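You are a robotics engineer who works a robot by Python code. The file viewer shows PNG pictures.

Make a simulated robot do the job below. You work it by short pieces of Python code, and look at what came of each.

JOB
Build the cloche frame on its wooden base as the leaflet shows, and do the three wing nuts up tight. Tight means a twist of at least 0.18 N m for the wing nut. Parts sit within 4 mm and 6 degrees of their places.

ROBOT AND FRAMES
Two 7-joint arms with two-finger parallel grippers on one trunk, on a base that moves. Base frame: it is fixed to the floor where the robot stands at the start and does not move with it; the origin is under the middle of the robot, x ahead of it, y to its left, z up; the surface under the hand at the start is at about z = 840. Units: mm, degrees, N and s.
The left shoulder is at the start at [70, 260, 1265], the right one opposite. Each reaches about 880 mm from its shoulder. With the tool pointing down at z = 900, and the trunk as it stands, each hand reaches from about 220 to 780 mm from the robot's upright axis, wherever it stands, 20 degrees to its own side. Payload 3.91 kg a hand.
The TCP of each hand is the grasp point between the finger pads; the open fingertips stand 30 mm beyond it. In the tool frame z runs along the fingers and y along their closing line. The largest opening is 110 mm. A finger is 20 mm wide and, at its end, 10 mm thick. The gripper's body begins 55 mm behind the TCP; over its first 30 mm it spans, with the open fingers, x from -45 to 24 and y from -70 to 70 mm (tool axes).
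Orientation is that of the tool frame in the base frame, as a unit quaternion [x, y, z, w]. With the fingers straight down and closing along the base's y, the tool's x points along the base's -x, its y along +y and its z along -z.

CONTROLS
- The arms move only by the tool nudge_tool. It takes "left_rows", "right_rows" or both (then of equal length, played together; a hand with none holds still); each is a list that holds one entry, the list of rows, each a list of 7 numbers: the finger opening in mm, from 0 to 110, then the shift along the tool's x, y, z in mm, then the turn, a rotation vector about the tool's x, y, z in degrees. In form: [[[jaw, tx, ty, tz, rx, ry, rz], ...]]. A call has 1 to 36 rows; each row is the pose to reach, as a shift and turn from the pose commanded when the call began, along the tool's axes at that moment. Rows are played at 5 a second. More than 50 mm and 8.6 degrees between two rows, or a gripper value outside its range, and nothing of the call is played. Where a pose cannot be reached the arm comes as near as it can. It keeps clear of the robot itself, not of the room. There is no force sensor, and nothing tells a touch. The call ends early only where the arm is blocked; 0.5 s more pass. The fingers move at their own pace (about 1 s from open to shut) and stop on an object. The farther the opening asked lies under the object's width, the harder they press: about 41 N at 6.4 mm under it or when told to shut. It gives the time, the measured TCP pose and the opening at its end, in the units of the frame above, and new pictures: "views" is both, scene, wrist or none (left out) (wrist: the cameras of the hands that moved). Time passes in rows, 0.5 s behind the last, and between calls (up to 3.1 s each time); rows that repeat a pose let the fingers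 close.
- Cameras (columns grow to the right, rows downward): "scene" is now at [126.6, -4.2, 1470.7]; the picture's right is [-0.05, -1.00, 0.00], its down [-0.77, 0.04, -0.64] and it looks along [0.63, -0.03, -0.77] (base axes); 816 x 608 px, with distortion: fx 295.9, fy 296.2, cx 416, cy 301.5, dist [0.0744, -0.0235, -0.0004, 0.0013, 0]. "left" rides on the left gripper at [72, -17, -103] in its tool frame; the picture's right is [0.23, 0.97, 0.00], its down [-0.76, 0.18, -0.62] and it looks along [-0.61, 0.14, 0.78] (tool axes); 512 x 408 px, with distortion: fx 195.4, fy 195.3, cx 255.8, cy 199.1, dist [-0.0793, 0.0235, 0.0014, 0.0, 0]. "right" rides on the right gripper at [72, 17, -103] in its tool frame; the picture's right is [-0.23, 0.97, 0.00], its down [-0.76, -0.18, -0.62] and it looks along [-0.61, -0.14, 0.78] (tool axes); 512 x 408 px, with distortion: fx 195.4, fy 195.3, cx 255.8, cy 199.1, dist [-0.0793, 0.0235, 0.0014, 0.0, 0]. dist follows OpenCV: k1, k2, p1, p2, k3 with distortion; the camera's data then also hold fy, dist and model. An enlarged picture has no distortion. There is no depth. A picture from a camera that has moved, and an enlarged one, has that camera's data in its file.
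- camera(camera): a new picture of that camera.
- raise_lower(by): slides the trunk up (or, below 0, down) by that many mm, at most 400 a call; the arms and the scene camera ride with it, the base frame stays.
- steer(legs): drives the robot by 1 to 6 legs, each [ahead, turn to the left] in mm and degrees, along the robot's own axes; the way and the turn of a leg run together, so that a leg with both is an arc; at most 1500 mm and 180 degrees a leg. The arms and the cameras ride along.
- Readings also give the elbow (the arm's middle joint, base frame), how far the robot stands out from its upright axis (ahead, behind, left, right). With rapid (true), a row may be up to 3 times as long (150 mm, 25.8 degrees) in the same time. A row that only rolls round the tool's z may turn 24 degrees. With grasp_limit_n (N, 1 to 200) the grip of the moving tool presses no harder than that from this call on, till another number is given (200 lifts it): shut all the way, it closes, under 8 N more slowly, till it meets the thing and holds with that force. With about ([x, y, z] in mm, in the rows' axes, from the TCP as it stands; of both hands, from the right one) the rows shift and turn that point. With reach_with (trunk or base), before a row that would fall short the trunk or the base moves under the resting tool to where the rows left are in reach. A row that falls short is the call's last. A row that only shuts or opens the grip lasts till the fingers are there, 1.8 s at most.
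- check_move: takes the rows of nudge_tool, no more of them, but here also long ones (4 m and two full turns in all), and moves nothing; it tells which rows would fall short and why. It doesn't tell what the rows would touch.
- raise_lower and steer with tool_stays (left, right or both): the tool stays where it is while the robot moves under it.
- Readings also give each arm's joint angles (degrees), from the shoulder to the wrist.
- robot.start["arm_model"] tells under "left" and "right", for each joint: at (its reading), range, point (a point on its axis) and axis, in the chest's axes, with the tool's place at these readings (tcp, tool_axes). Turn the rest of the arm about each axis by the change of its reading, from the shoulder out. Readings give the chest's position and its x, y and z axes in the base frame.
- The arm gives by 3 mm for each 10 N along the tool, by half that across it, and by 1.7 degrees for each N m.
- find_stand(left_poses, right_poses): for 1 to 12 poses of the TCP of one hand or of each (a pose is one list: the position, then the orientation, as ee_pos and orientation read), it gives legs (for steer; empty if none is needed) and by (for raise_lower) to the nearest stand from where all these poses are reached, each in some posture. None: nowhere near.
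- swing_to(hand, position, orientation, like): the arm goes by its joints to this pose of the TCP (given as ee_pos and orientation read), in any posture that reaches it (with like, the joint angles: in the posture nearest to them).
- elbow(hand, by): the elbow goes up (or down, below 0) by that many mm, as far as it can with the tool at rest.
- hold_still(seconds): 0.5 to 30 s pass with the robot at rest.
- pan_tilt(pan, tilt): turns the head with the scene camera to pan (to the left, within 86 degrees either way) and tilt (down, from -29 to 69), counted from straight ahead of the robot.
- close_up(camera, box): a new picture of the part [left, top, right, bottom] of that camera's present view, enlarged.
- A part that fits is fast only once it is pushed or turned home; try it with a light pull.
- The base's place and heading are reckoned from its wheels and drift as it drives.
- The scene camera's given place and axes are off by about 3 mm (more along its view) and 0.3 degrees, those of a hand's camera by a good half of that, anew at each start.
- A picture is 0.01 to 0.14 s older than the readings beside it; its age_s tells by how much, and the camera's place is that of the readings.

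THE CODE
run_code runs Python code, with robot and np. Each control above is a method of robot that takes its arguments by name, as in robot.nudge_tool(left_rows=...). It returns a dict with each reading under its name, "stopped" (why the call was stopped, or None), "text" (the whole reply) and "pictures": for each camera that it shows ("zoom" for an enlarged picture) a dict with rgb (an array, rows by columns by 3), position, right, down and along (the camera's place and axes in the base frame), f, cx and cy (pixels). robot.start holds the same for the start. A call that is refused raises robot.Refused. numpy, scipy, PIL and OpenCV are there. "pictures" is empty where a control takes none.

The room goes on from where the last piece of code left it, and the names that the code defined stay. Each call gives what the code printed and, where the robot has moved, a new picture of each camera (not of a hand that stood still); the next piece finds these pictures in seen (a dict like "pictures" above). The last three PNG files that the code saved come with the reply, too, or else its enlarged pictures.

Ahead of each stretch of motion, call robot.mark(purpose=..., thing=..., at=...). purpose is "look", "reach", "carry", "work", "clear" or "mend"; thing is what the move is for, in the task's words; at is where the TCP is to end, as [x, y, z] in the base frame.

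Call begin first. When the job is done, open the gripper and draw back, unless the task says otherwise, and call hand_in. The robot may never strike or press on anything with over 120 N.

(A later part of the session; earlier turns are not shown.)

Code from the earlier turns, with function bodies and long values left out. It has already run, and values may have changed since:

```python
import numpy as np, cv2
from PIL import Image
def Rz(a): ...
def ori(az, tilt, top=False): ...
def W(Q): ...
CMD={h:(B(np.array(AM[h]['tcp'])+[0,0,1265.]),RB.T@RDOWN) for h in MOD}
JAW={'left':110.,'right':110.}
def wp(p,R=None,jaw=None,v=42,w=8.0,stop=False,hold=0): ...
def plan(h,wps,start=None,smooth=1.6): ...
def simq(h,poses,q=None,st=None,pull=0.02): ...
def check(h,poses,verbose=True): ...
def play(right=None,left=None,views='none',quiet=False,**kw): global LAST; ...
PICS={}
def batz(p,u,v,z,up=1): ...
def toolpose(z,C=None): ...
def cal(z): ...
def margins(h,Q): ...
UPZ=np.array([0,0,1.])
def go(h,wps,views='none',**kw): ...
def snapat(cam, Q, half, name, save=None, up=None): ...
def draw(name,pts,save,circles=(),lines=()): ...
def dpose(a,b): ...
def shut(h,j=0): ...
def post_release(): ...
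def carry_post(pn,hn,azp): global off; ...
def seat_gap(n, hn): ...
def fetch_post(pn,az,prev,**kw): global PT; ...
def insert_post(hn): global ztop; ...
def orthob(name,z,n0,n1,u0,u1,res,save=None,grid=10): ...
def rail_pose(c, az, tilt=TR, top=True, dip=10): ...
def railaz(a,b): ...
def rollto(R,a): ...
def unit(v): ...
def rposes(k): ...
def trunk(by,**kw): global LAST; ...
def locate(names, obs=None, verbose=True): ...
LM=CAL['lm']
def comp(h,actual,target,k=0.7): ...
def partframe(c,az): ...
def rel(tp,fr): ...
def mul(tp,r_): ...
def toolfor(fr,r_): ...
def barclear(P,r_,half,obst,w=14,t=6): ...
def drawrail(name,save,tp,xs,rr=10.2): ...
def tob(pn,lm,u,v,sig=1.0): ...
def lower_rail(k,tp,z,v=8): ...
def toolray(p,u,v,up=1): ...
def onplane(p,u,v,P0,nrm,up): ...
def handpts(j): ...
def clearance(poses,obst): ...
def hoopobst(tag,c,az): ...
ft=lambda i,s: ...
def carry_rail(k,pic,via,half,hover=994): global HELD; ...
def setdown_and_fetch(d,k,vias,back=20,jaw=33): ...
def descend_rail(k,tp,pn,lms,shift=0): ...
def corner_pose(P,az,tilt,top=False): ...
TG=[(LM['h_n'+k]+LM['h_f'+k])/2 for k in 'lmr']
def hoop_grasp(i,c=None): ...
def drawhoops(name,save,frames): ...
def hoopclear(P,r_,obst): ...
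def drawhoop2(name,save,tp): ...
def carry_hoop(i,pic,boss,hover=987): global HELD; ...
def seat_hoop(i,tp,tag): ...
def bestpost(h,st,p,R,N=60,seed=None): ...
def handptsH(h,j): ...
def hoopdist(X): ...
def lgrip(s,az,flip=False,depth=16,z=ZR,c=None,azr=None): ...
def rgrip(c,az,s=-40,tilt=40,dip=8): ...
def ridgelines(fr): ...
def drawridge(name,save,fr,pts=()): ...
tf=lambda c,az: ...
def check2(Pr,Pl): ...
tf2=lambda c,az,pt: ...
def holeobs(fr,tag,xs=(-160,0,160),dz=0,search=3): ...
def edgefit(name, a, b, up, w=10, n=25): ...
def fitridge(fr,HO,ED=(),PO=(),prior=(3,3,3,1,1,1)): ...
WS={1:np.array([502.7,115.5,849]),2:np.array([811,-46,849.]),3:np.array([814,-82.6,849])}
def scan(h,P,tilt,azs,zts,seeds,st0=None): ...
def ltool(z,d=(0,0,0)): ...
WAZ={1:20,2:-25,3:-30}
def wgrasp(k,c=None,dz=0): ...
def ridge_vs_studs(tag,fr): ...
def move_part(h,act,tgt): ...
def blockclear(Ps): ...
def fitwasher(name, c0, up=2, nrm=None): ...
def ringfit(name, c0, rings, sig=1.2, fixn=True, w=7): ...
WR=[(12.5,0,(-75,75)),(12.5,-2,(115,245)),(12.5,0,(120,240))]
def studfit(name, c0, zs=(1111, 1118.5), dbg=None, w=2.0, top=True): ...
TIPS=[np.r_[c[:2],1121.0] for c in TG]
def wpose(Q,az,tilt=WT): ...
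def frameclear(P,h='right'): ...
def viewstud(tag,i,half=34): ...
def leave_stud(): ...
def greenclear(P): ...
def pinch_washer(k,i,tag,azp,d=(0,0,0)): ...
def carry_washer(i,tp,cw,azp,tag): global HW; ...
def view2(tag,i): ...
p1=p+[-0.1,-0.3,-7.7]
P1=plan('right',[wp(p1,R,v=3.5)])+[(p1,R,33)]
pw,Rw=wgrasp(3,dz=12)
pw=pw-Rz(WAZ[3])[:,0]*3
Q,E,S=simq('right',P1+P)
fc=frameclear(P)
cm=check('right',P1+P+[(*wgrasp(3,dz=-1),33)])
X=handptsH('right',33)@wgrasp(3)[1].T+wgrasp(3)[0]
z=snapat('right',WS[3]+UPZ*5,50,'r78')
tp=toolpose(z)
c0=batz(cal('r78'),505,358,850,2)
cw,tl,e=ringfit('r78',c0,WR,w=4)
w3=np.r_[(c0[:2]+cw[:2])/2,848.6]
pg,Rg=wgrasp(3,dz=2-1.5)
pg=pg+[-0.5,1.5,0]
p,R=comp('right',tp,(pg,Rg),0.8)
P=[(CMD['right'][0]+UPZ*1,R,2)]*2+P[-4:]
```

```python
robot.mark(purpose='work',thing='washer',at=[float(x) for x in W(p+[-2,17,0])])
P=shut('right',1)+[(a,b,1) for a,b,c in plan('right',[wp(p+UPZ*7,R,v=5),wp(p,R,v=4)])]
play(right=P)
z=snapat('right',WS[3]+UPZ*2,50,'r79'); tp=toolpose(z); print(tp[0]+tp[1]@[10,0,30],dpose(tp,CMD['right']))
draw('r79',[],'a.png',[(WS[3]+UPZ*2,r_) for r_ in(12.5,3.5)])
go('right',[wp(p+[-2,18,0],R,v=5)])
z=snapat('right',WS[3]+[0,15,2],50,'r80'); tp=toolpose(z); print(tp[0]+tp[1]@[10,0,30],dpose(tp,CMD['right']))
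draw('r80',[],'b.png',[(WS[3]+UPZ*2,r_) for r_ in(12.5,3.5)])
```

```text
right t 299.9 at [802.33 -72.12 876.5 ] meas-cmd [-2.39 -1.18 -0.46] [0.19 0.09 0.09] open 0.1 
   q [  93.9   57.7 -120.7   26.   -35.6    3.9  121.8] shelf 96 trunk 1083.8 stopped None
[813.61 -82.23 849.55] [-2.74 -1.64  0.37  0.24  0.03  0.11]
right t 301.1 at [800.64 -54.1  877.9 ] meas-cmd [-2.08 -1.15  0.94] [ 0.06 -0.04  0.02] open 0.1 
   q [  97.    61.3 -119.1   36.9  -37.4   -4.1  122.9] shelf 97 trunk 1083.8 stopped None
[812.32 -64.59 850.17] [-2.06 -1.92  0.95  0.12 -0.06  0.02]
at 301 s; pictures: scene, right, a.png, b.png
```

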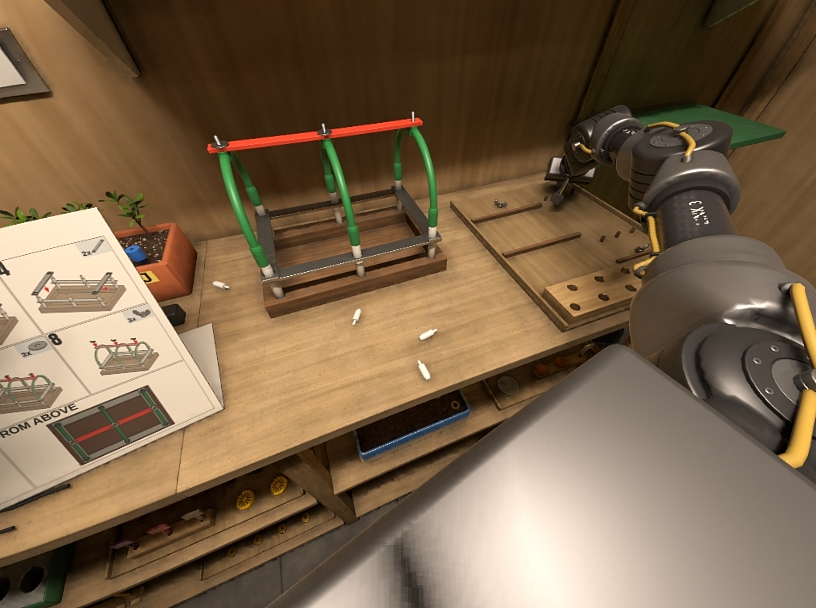

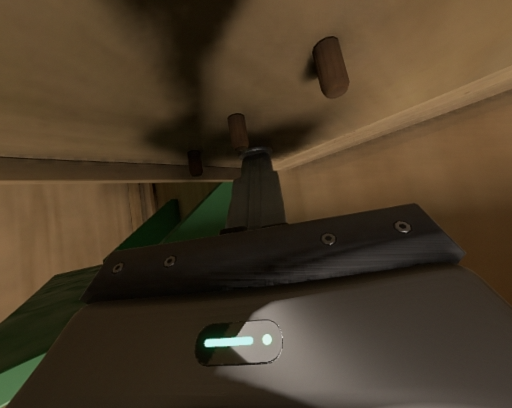

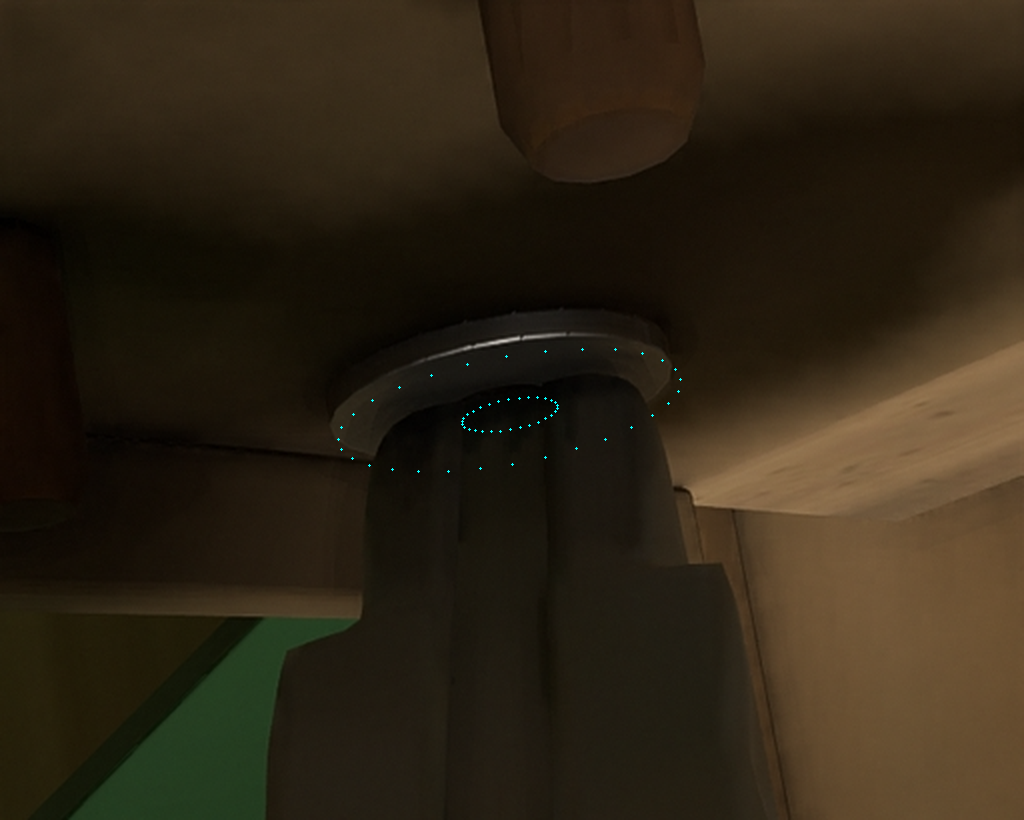

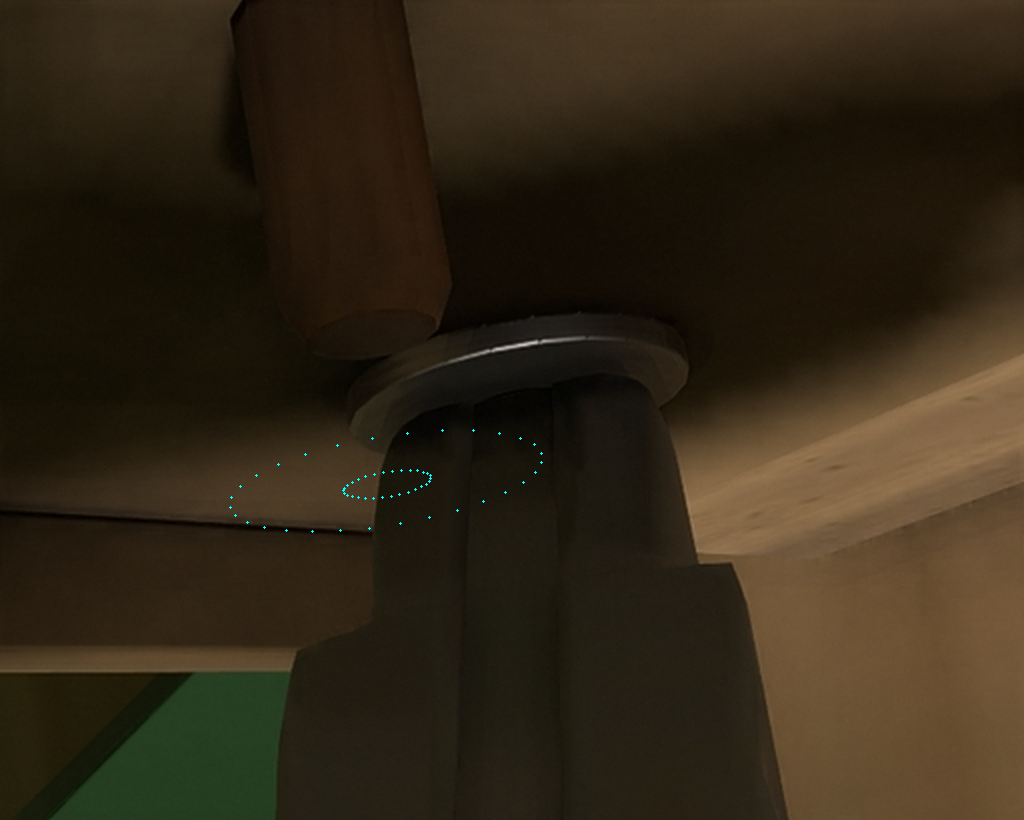

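```python
p,R=CMD['right']
robot.mark(purpose='reach',thing='washer',at=[float(x) for x in W(p-UPZ*2)])
play(right=[(p+UPZ*4,R,1),(p+UPZ*5,R,1),(p+UPZ*5,R,32)])
z=snapat('right',WS[3]+[0,17,3],40,'r81'); tp=toolpose(z); cc=tp[0]+tp[1]@[10,0,30]; print(cc)
draw('r81',[],'a.png',[(np.r_[cc[:2],849.3],r_) for r_ in(12.5,3.5)])
```

```text
right t 302.3 at [801.3  -55.23 881.7 ] meas-cmd [-1.42 -2.29 -0.26] [ 0.16 -0.06  0.06] open 32.1 
   q [  97.6   61.2 -119.1   36.7  -38.1   -4.   122.4] shelf 97 trunk 1083.8 stopped None
[812.67 -64.76 854.23]
at 302 s; pictures: scene, right, a.png
```

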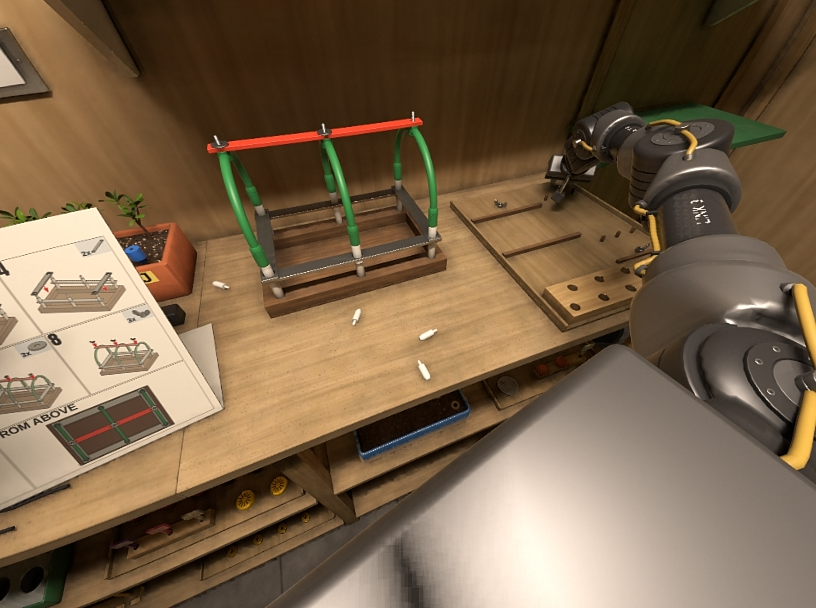

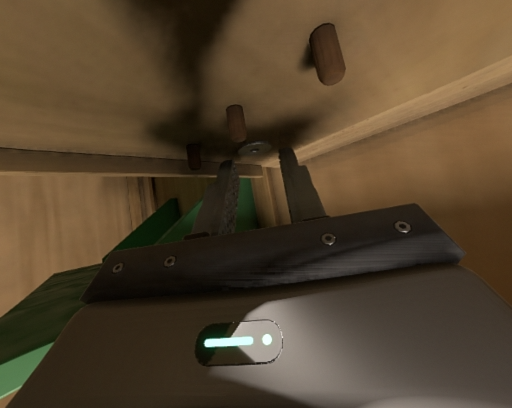

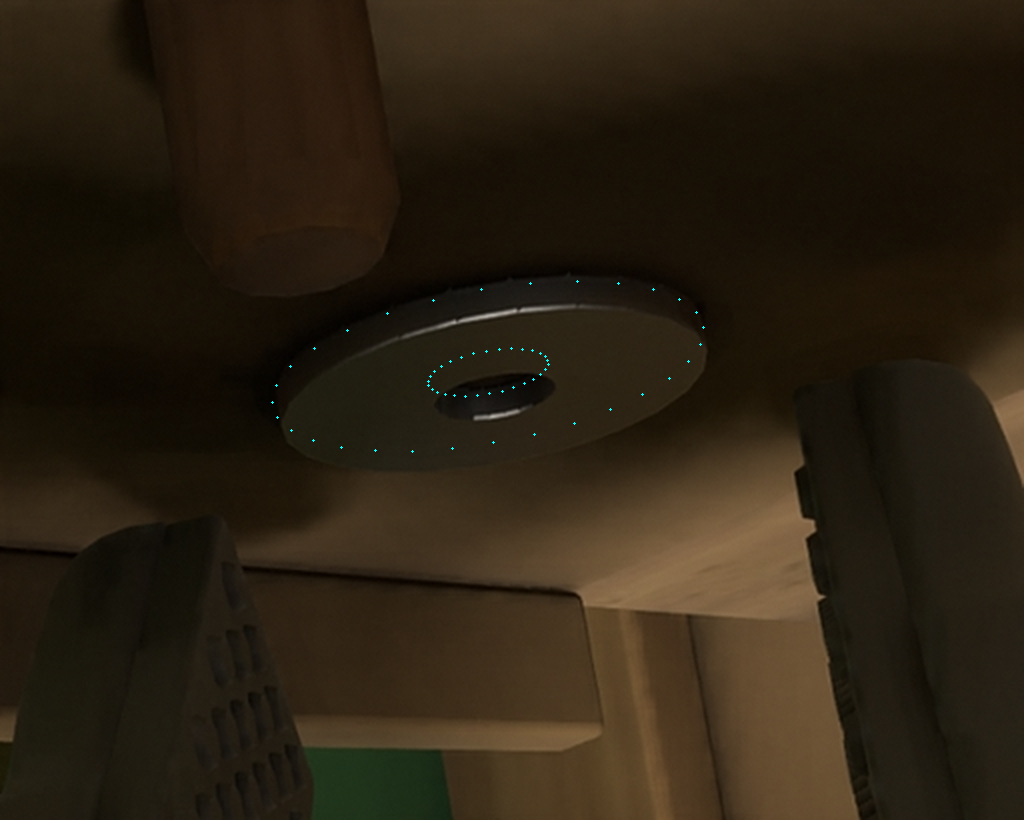

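```python
c0=batz(cal('r81'),494,396,850,2); cw,tl,e=ringfit('r81',c0,WR,w=3); print(Rz(-40).T@(c0-cc),Rz(-40).T@(cw-cc),cw,e)
draw('r81',[],'a.png',[(cw,r_) for r_ in(12.5,3.5)])
```

```text
[ 2.11 -0.1  -4.23] [ 2.67 -0.07 -4.34] [814.67 -66.53 849.89] 0.4617724063123893
at 302 s; pictures: a.png
```

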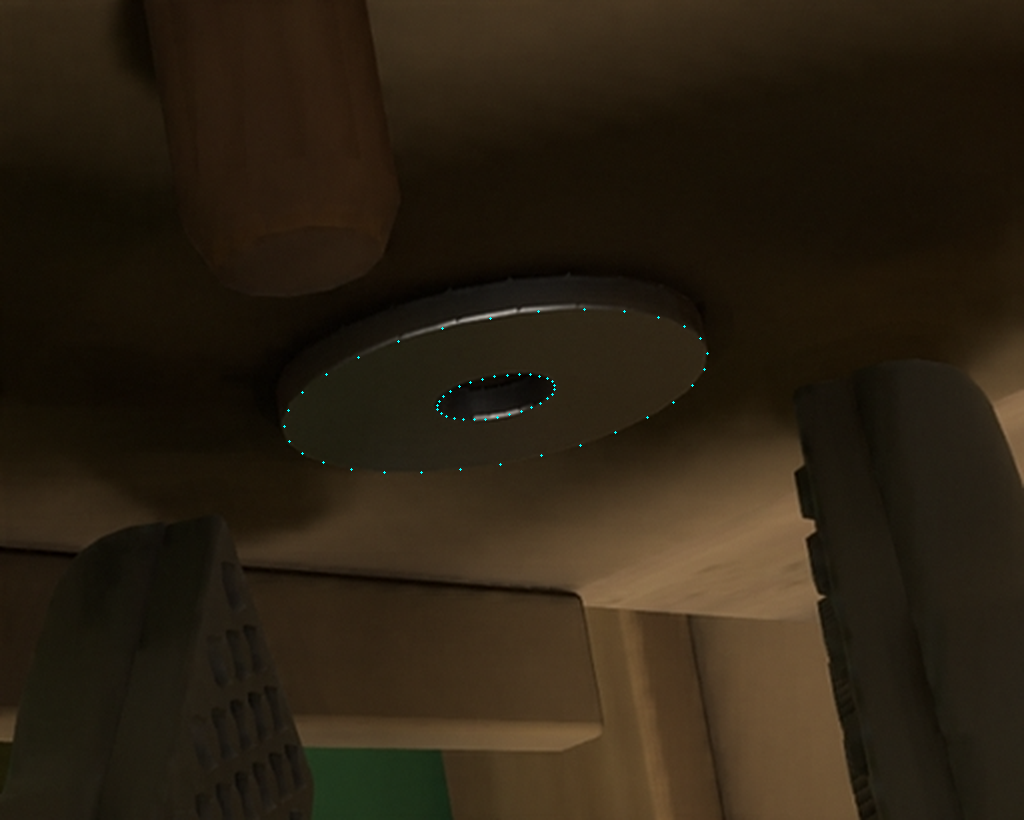

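```python
p,R=CMD['right']; f=Rz(-40)[:,0]; WS[3]=cw-UPZ*2
play(right=[(p+f*2.6-UPZ*1.5,R,31),(p+f*2.8-UPZ*4.5,R,31),(p+f*2.8-UPZ*6.5,R,31)])
z=snapat('right',WS[3]+UPZ*2,40,'r82'); tp=toolpose(z); cc=tp[0]+tp[1]@[10,0,30]; print(cc); draw('r82',[],'b.png',[(cc+UPZ*1.1,r_) for r_ in(12.5,3.5)])
assert cc[2]<849.4
tp,cw=pinch_washer(3,2,'83',24,(0,0,-0.3))
```

```text
right t 303.5 at [804.81 -54.61 876.9 ] meas-cmd [-0.05  0.14  1.44] [0.19 0.09 0.09] open 31.1 
   q [  96.    60.2 -118.8   34.5  -37.2   -2.8  122.5] shelf 94 trunk 1083.8 stopped None
[815.54 -65.02 848.81]
right t 304.7 at [803.53 -54.9  876.6 ] meas-cmd [-1.33 -0.15  1.44] [-0.13 -0.22  0.11] open 24.2 
   q [  96.1   60.7 -118.7   35.5  -36.9   -3.5  122.5] shelf 95 trunk 1083.8 stopped None
right t 306.1 at [803.4  -55.38 905.2 ] meas-cmd [-1.47 -0.63  0.04] [-0.04 -0.08  0.27] open 24.2 
   q [ 100.2   60.9 -118.2   35.7  -40.6   -4.2  120. ] shelf 95 trunk 1083.8 stopped None
in hand [ 4.55 -2.2   1.2 ] [-1.02  3.91] 0.6933161163014528
at 306 s; pictures: scene, right, b.png, a.png
```

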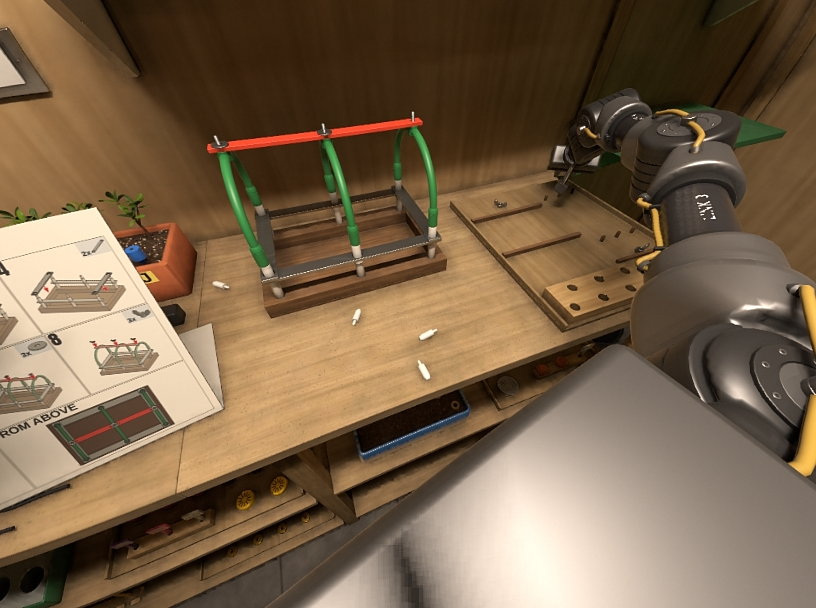

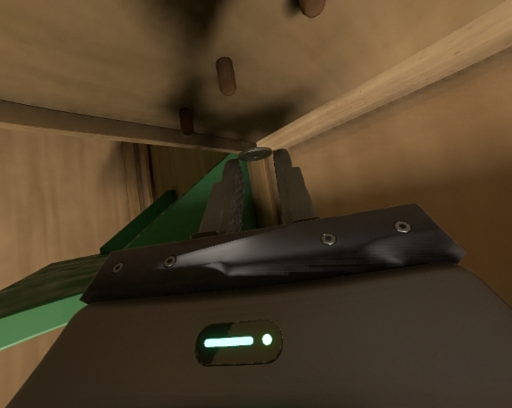

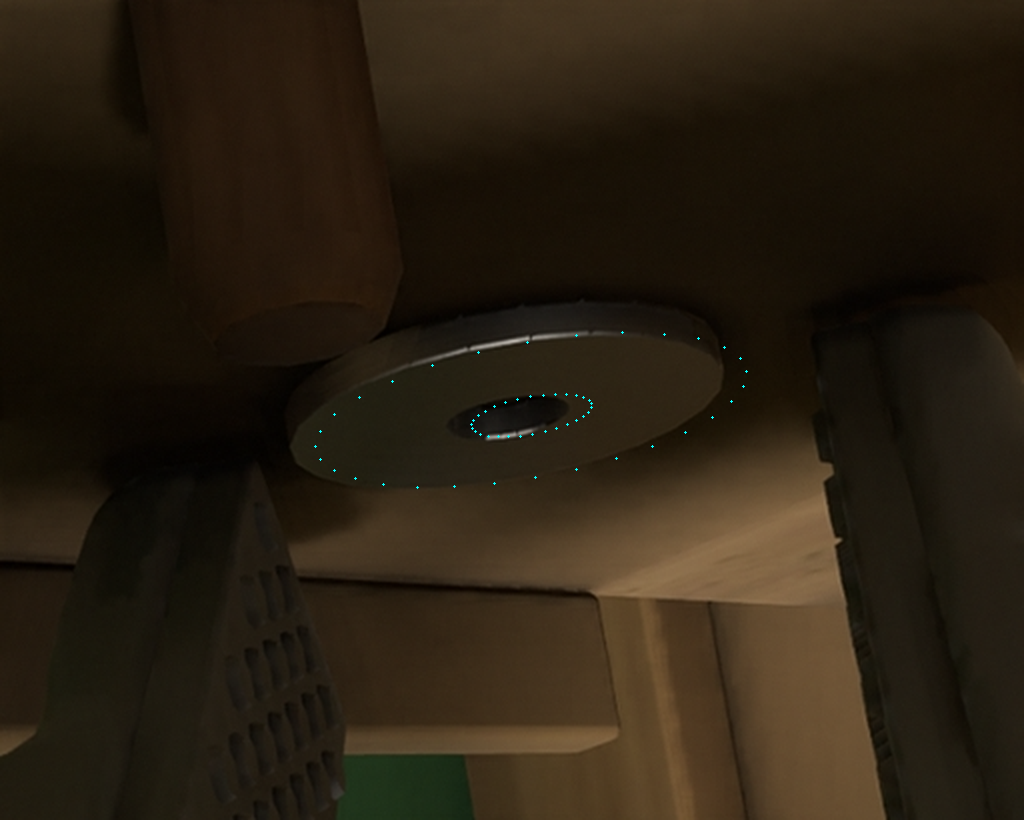

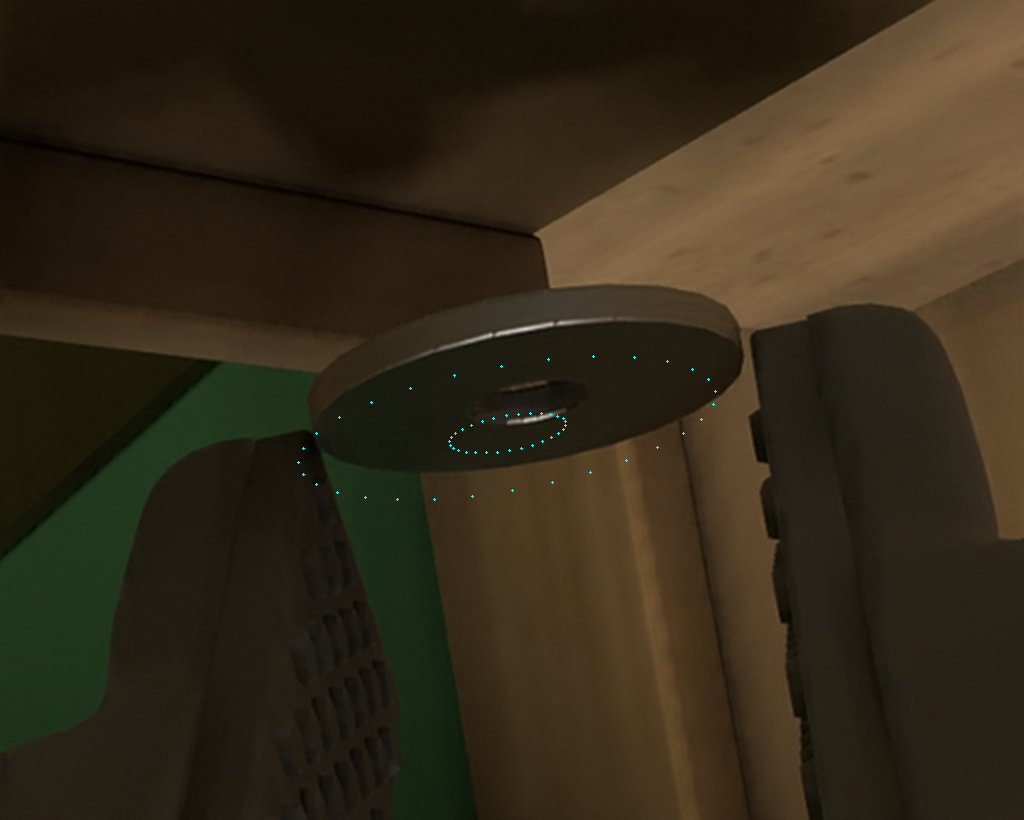

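```python
cc=tp[0]+tp[1]@[10,0,30]
for z0 in(0.3,1.1):
    c0=batz(cal('r83'),526,402,cc[2]+z0,2); cw,tl,e=ringfit('r83',c0,WR,w=4,fixn=False); print(Rz(-40).T@(c0-cc),Rz(-40).T@(cw-cc),tl,e)
draw('r83',[tp[0]+tp[1]@[10,s*12.9,30] for s in(-1,1)],'a.png',[(cw,r_) for r_ in(12.5,3.5)])
snapat('scene',cw,14,'s83'); draw('s83',[],'b.png',[(cw,r_) for r_ in(12.5,3.5)])
```

```text
[ 2.28 -0.54  0.3 ] [ 0.12 -0.16  1.02] [0.18 0.3 ] 0.13348987141543564
[-0.28 -0.26  1.1 ] [ 0.08 -0.15  1.03] [0.19 0.31] 0.14567439278626923
at 306 s; pictures: a.png, b.png
```

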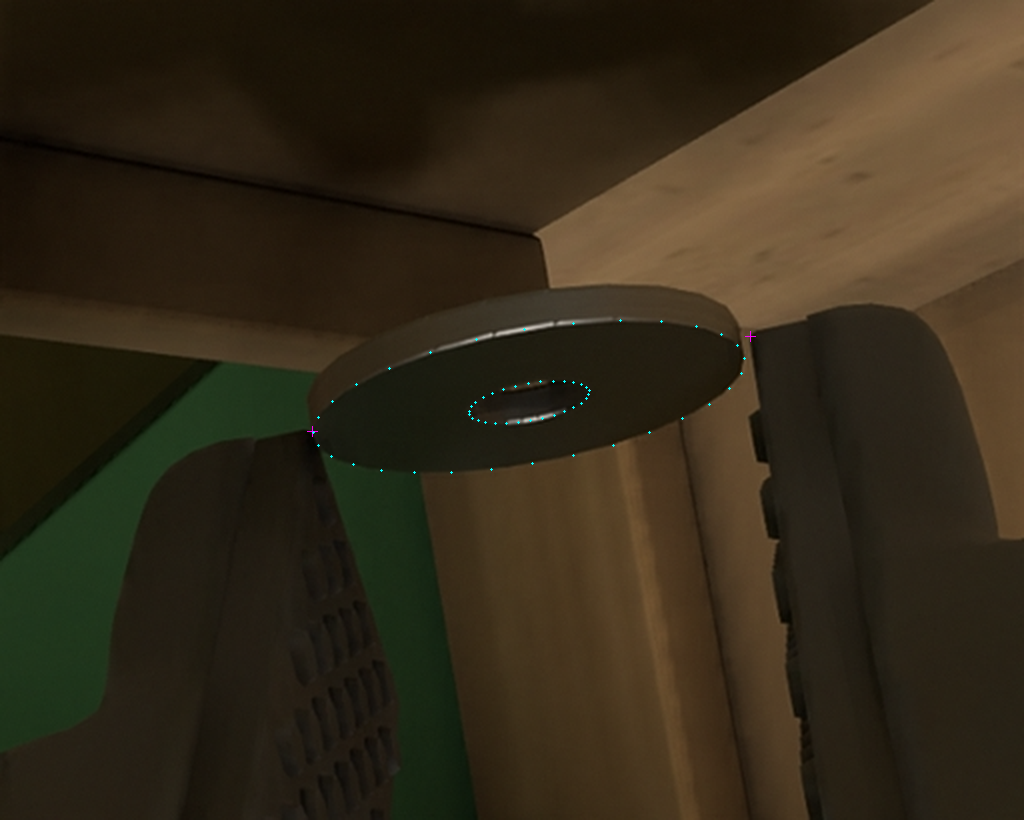

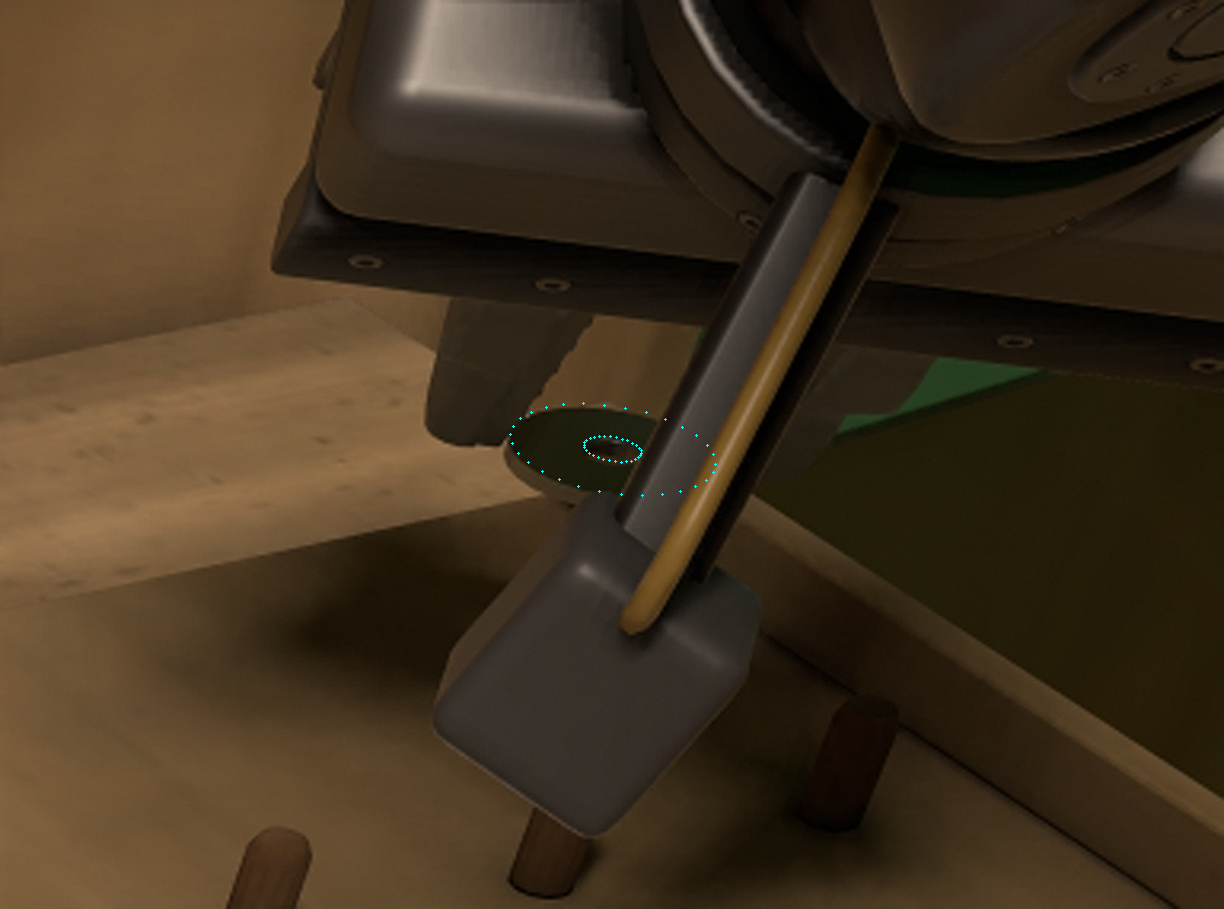

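```python
HW=tp[1].T@(cw-UPZ*2-tp[0]); print(HW)
i=2; azp=22
p,R=CMD['right']; p2,R2=wpose(TIPS[i]+UPZ*4.0,azp); p2=p2+[0.8,0.6,0]
P=plan('right',[wp(p+[-35,38,70],ori(-32,49),v=36),wp([715,190,1100],ori(-2,53),v=38),wp(p2+[-30,-60,14],ori(azp-2,49),v=38),wp(p2+[-6,-8,3],R2,v=28),wp(p2,R2,v=10)],smooth=2.2)
Q,E,S=simq('right',P); fc=frameclear(P); print(len(P),E.max().round(1),margins('right',Q).round(),S.min().round(),fc,Q[-1].round()); cm=check('right',P)
assert E.max()<2 and S.min()>10 and min(fc)>6 and 'every' in cm['text']
play(right=P)
tp=view2('84',2)
```

```text
[10.65 -0.15 30.72]
19 0.0 [35. 67. 30. 37.  9. 95. 47.] 23.0 [346, 338, 325, 312, 293, 273, 250, 229, 203, 179, 157, 125, 92, 62, 41, 25, 11, 9, 9] [131.  54. -99.  98. -71.   1. 125.]
right 19 rows | every row is in reach | sim err 0.0 shelf min 23 at 18 q [131.  54. -99.  98. -71.   1. 125.]
right t 310.4 at [ 738.28  425.41 1153.4 ] meas-cmd [-0.96 -0.79 -0.34] [ 0.05 -0.01  0.17] open 24.2 
   q [ 134.1   53.9 -104.8   99.1  -67.6    2.4  126.4] shelf 25 trunk 1086.1 stopped None
washer-tip [-0.21  0.3   3.73] dev [-1.01 -0.32 -0.27  0.03 -0.01  0.04]
at 310 s; pictures: scene, right, a.png, c.png
```

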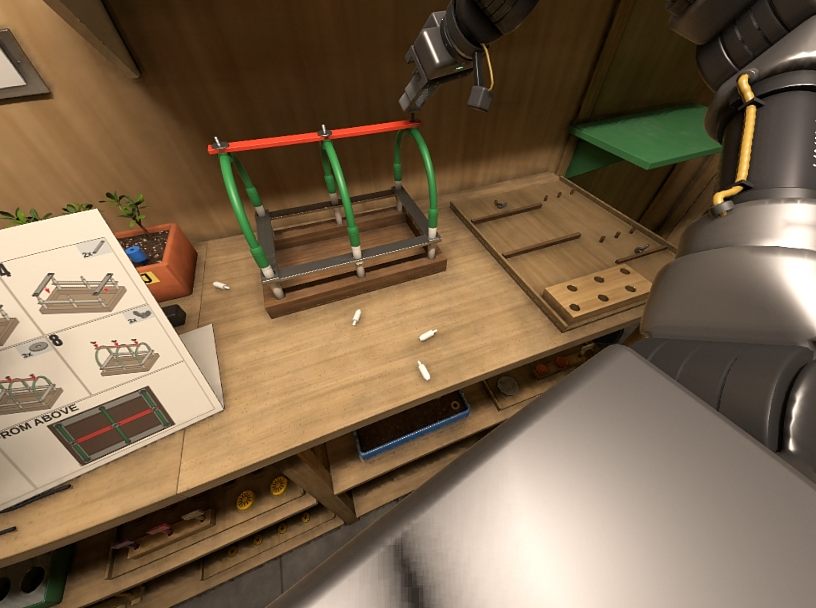

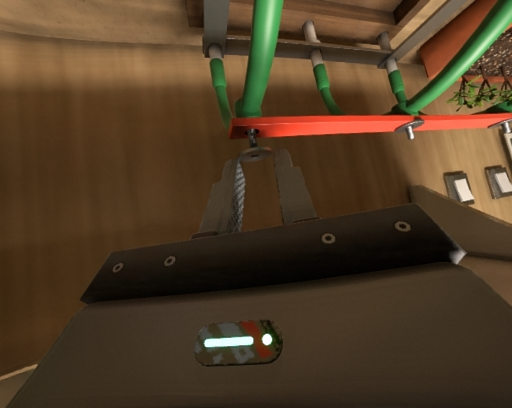

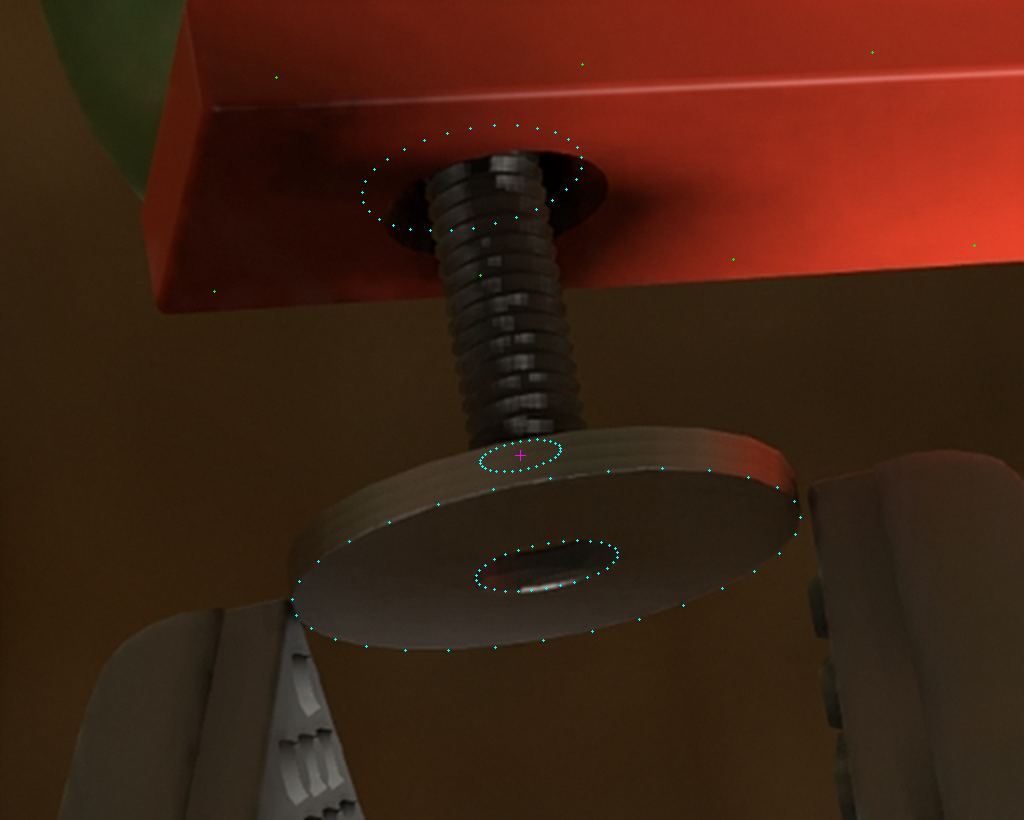

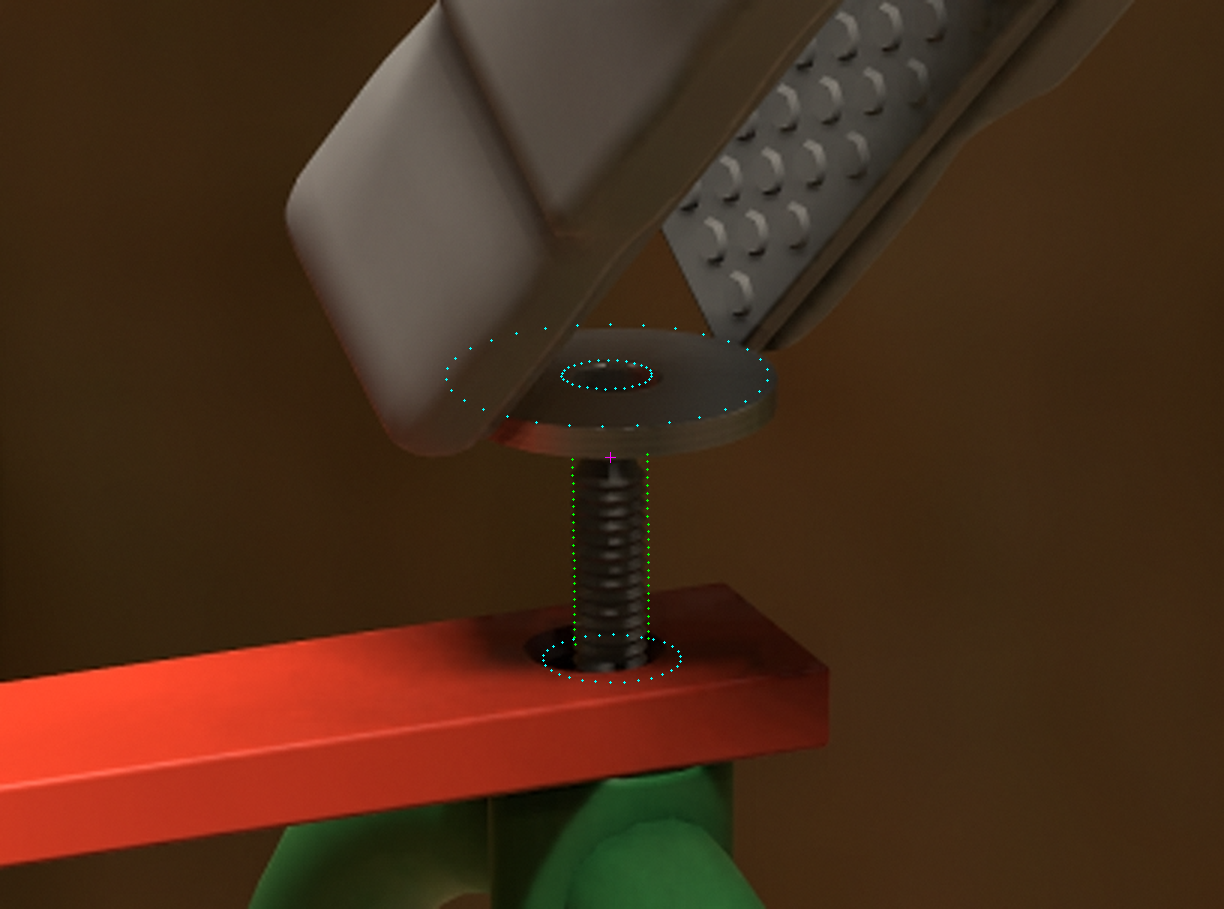

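```python
p,R=CMD['right']
go('right',[wp(p+[0.3,0.2,-9],R,v=2.5)])
tp=viewstud('85',2)
```

```text
right t 311.8 at [ 738.81  424.33 1145.3 ] meas-cmd [-0.73 -2.07  0.56] [-0.01 -0.03  0.02] open 22.4 
   q [ 133.3   54.5 -104.8  100.1  -67.1    1.5  126.6] shelf 31 trunk 1086.1 stopped None
washer-tip [ 0.08 -0.94 -4.72] dev [-1.02 -1.73  0.29 -0.01 -0.   -0.  ]
at 312 s; pictures: scene, right, a.png
```

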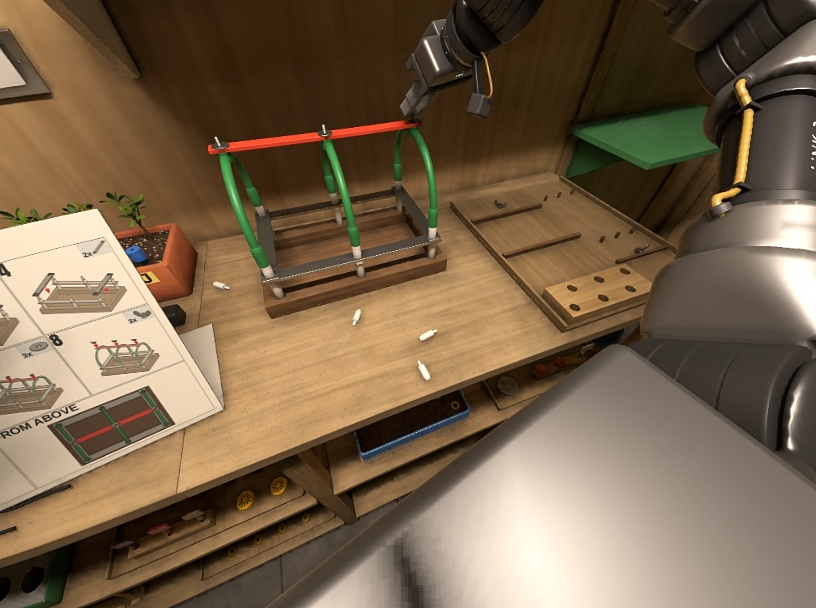

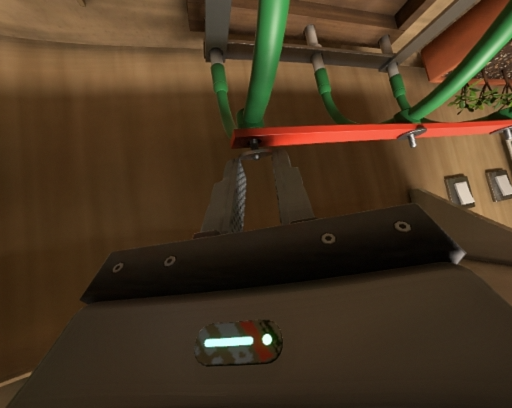

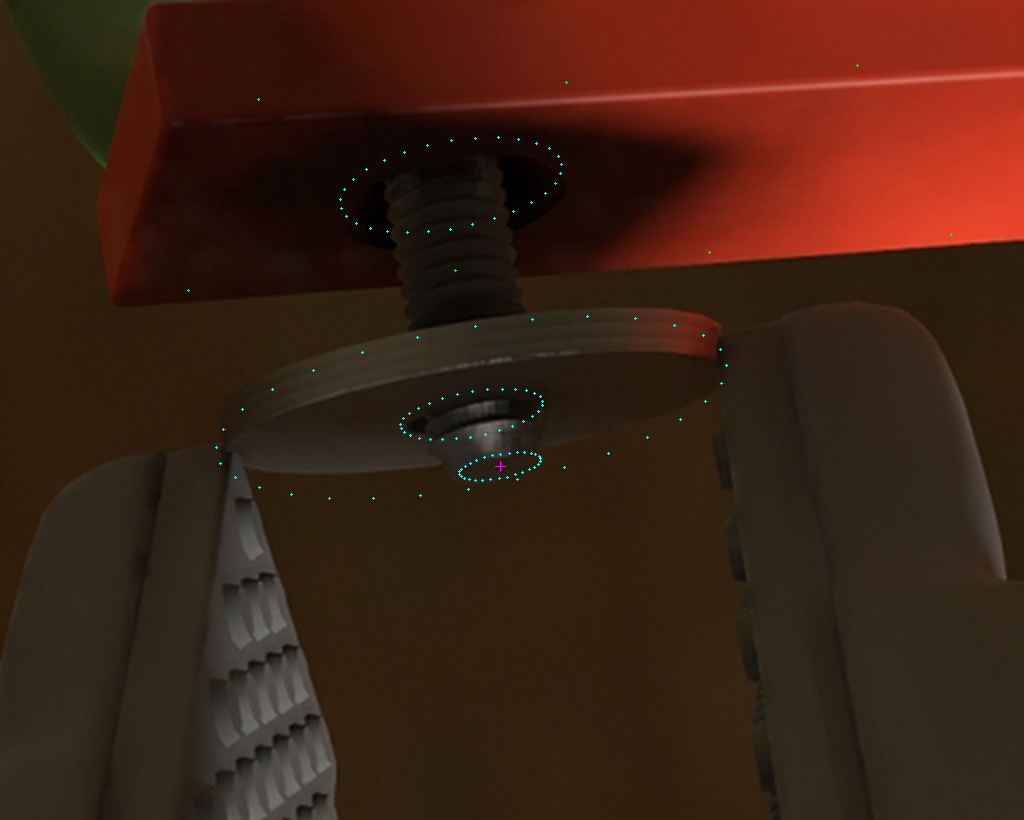

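```python
p,R=CMD['right']; p1=p+[0,0.6,-7.8]
play(right=plan('right',[wp(p1,R,v=3.5)])+[(p1,R,33)])
tp=viewstud('86',2)
print(LM['nut_far'],LM['nutB'])
snapat('scene',LM['nut_far'],14,'s86a',up=1); snapat('scene',LM['nutB'],14,'s86b',up=1)
Image.fromarray(np.hstack([PICS['s86a']['rgb'][:,100:716],PICS['s86b']['rgb'][:,100:716]])).save('b.png')
Image.fromarray(np.hstack([PICS['r32n']['rgb'],PICS['r33n']['rgb']])).resize((1536,612),Image.LANCZOS).save('c.png')
```

```text
right t 313.2 at [ 739.24  427.07 1136.7 ] meas-cmd [-0.3   0.08 -0.24] [-0.01 -0.03  0.02] open 33.4 
   q [ 132.5   54.8 -104.7  101.   -66.5    0.6  127. ] shelf 34 trunk 1086.1 stopped None
washer-tip [ -0.08   1.59 -12.08] dev [-1.2   0.2   0.71 -0.01 -0.04 -0.02]
[793.44 153.11 857.82] [497.65 -22.14 858.75]
at 313 s; pictures: scene, right, a.png, b.png, c.png
```

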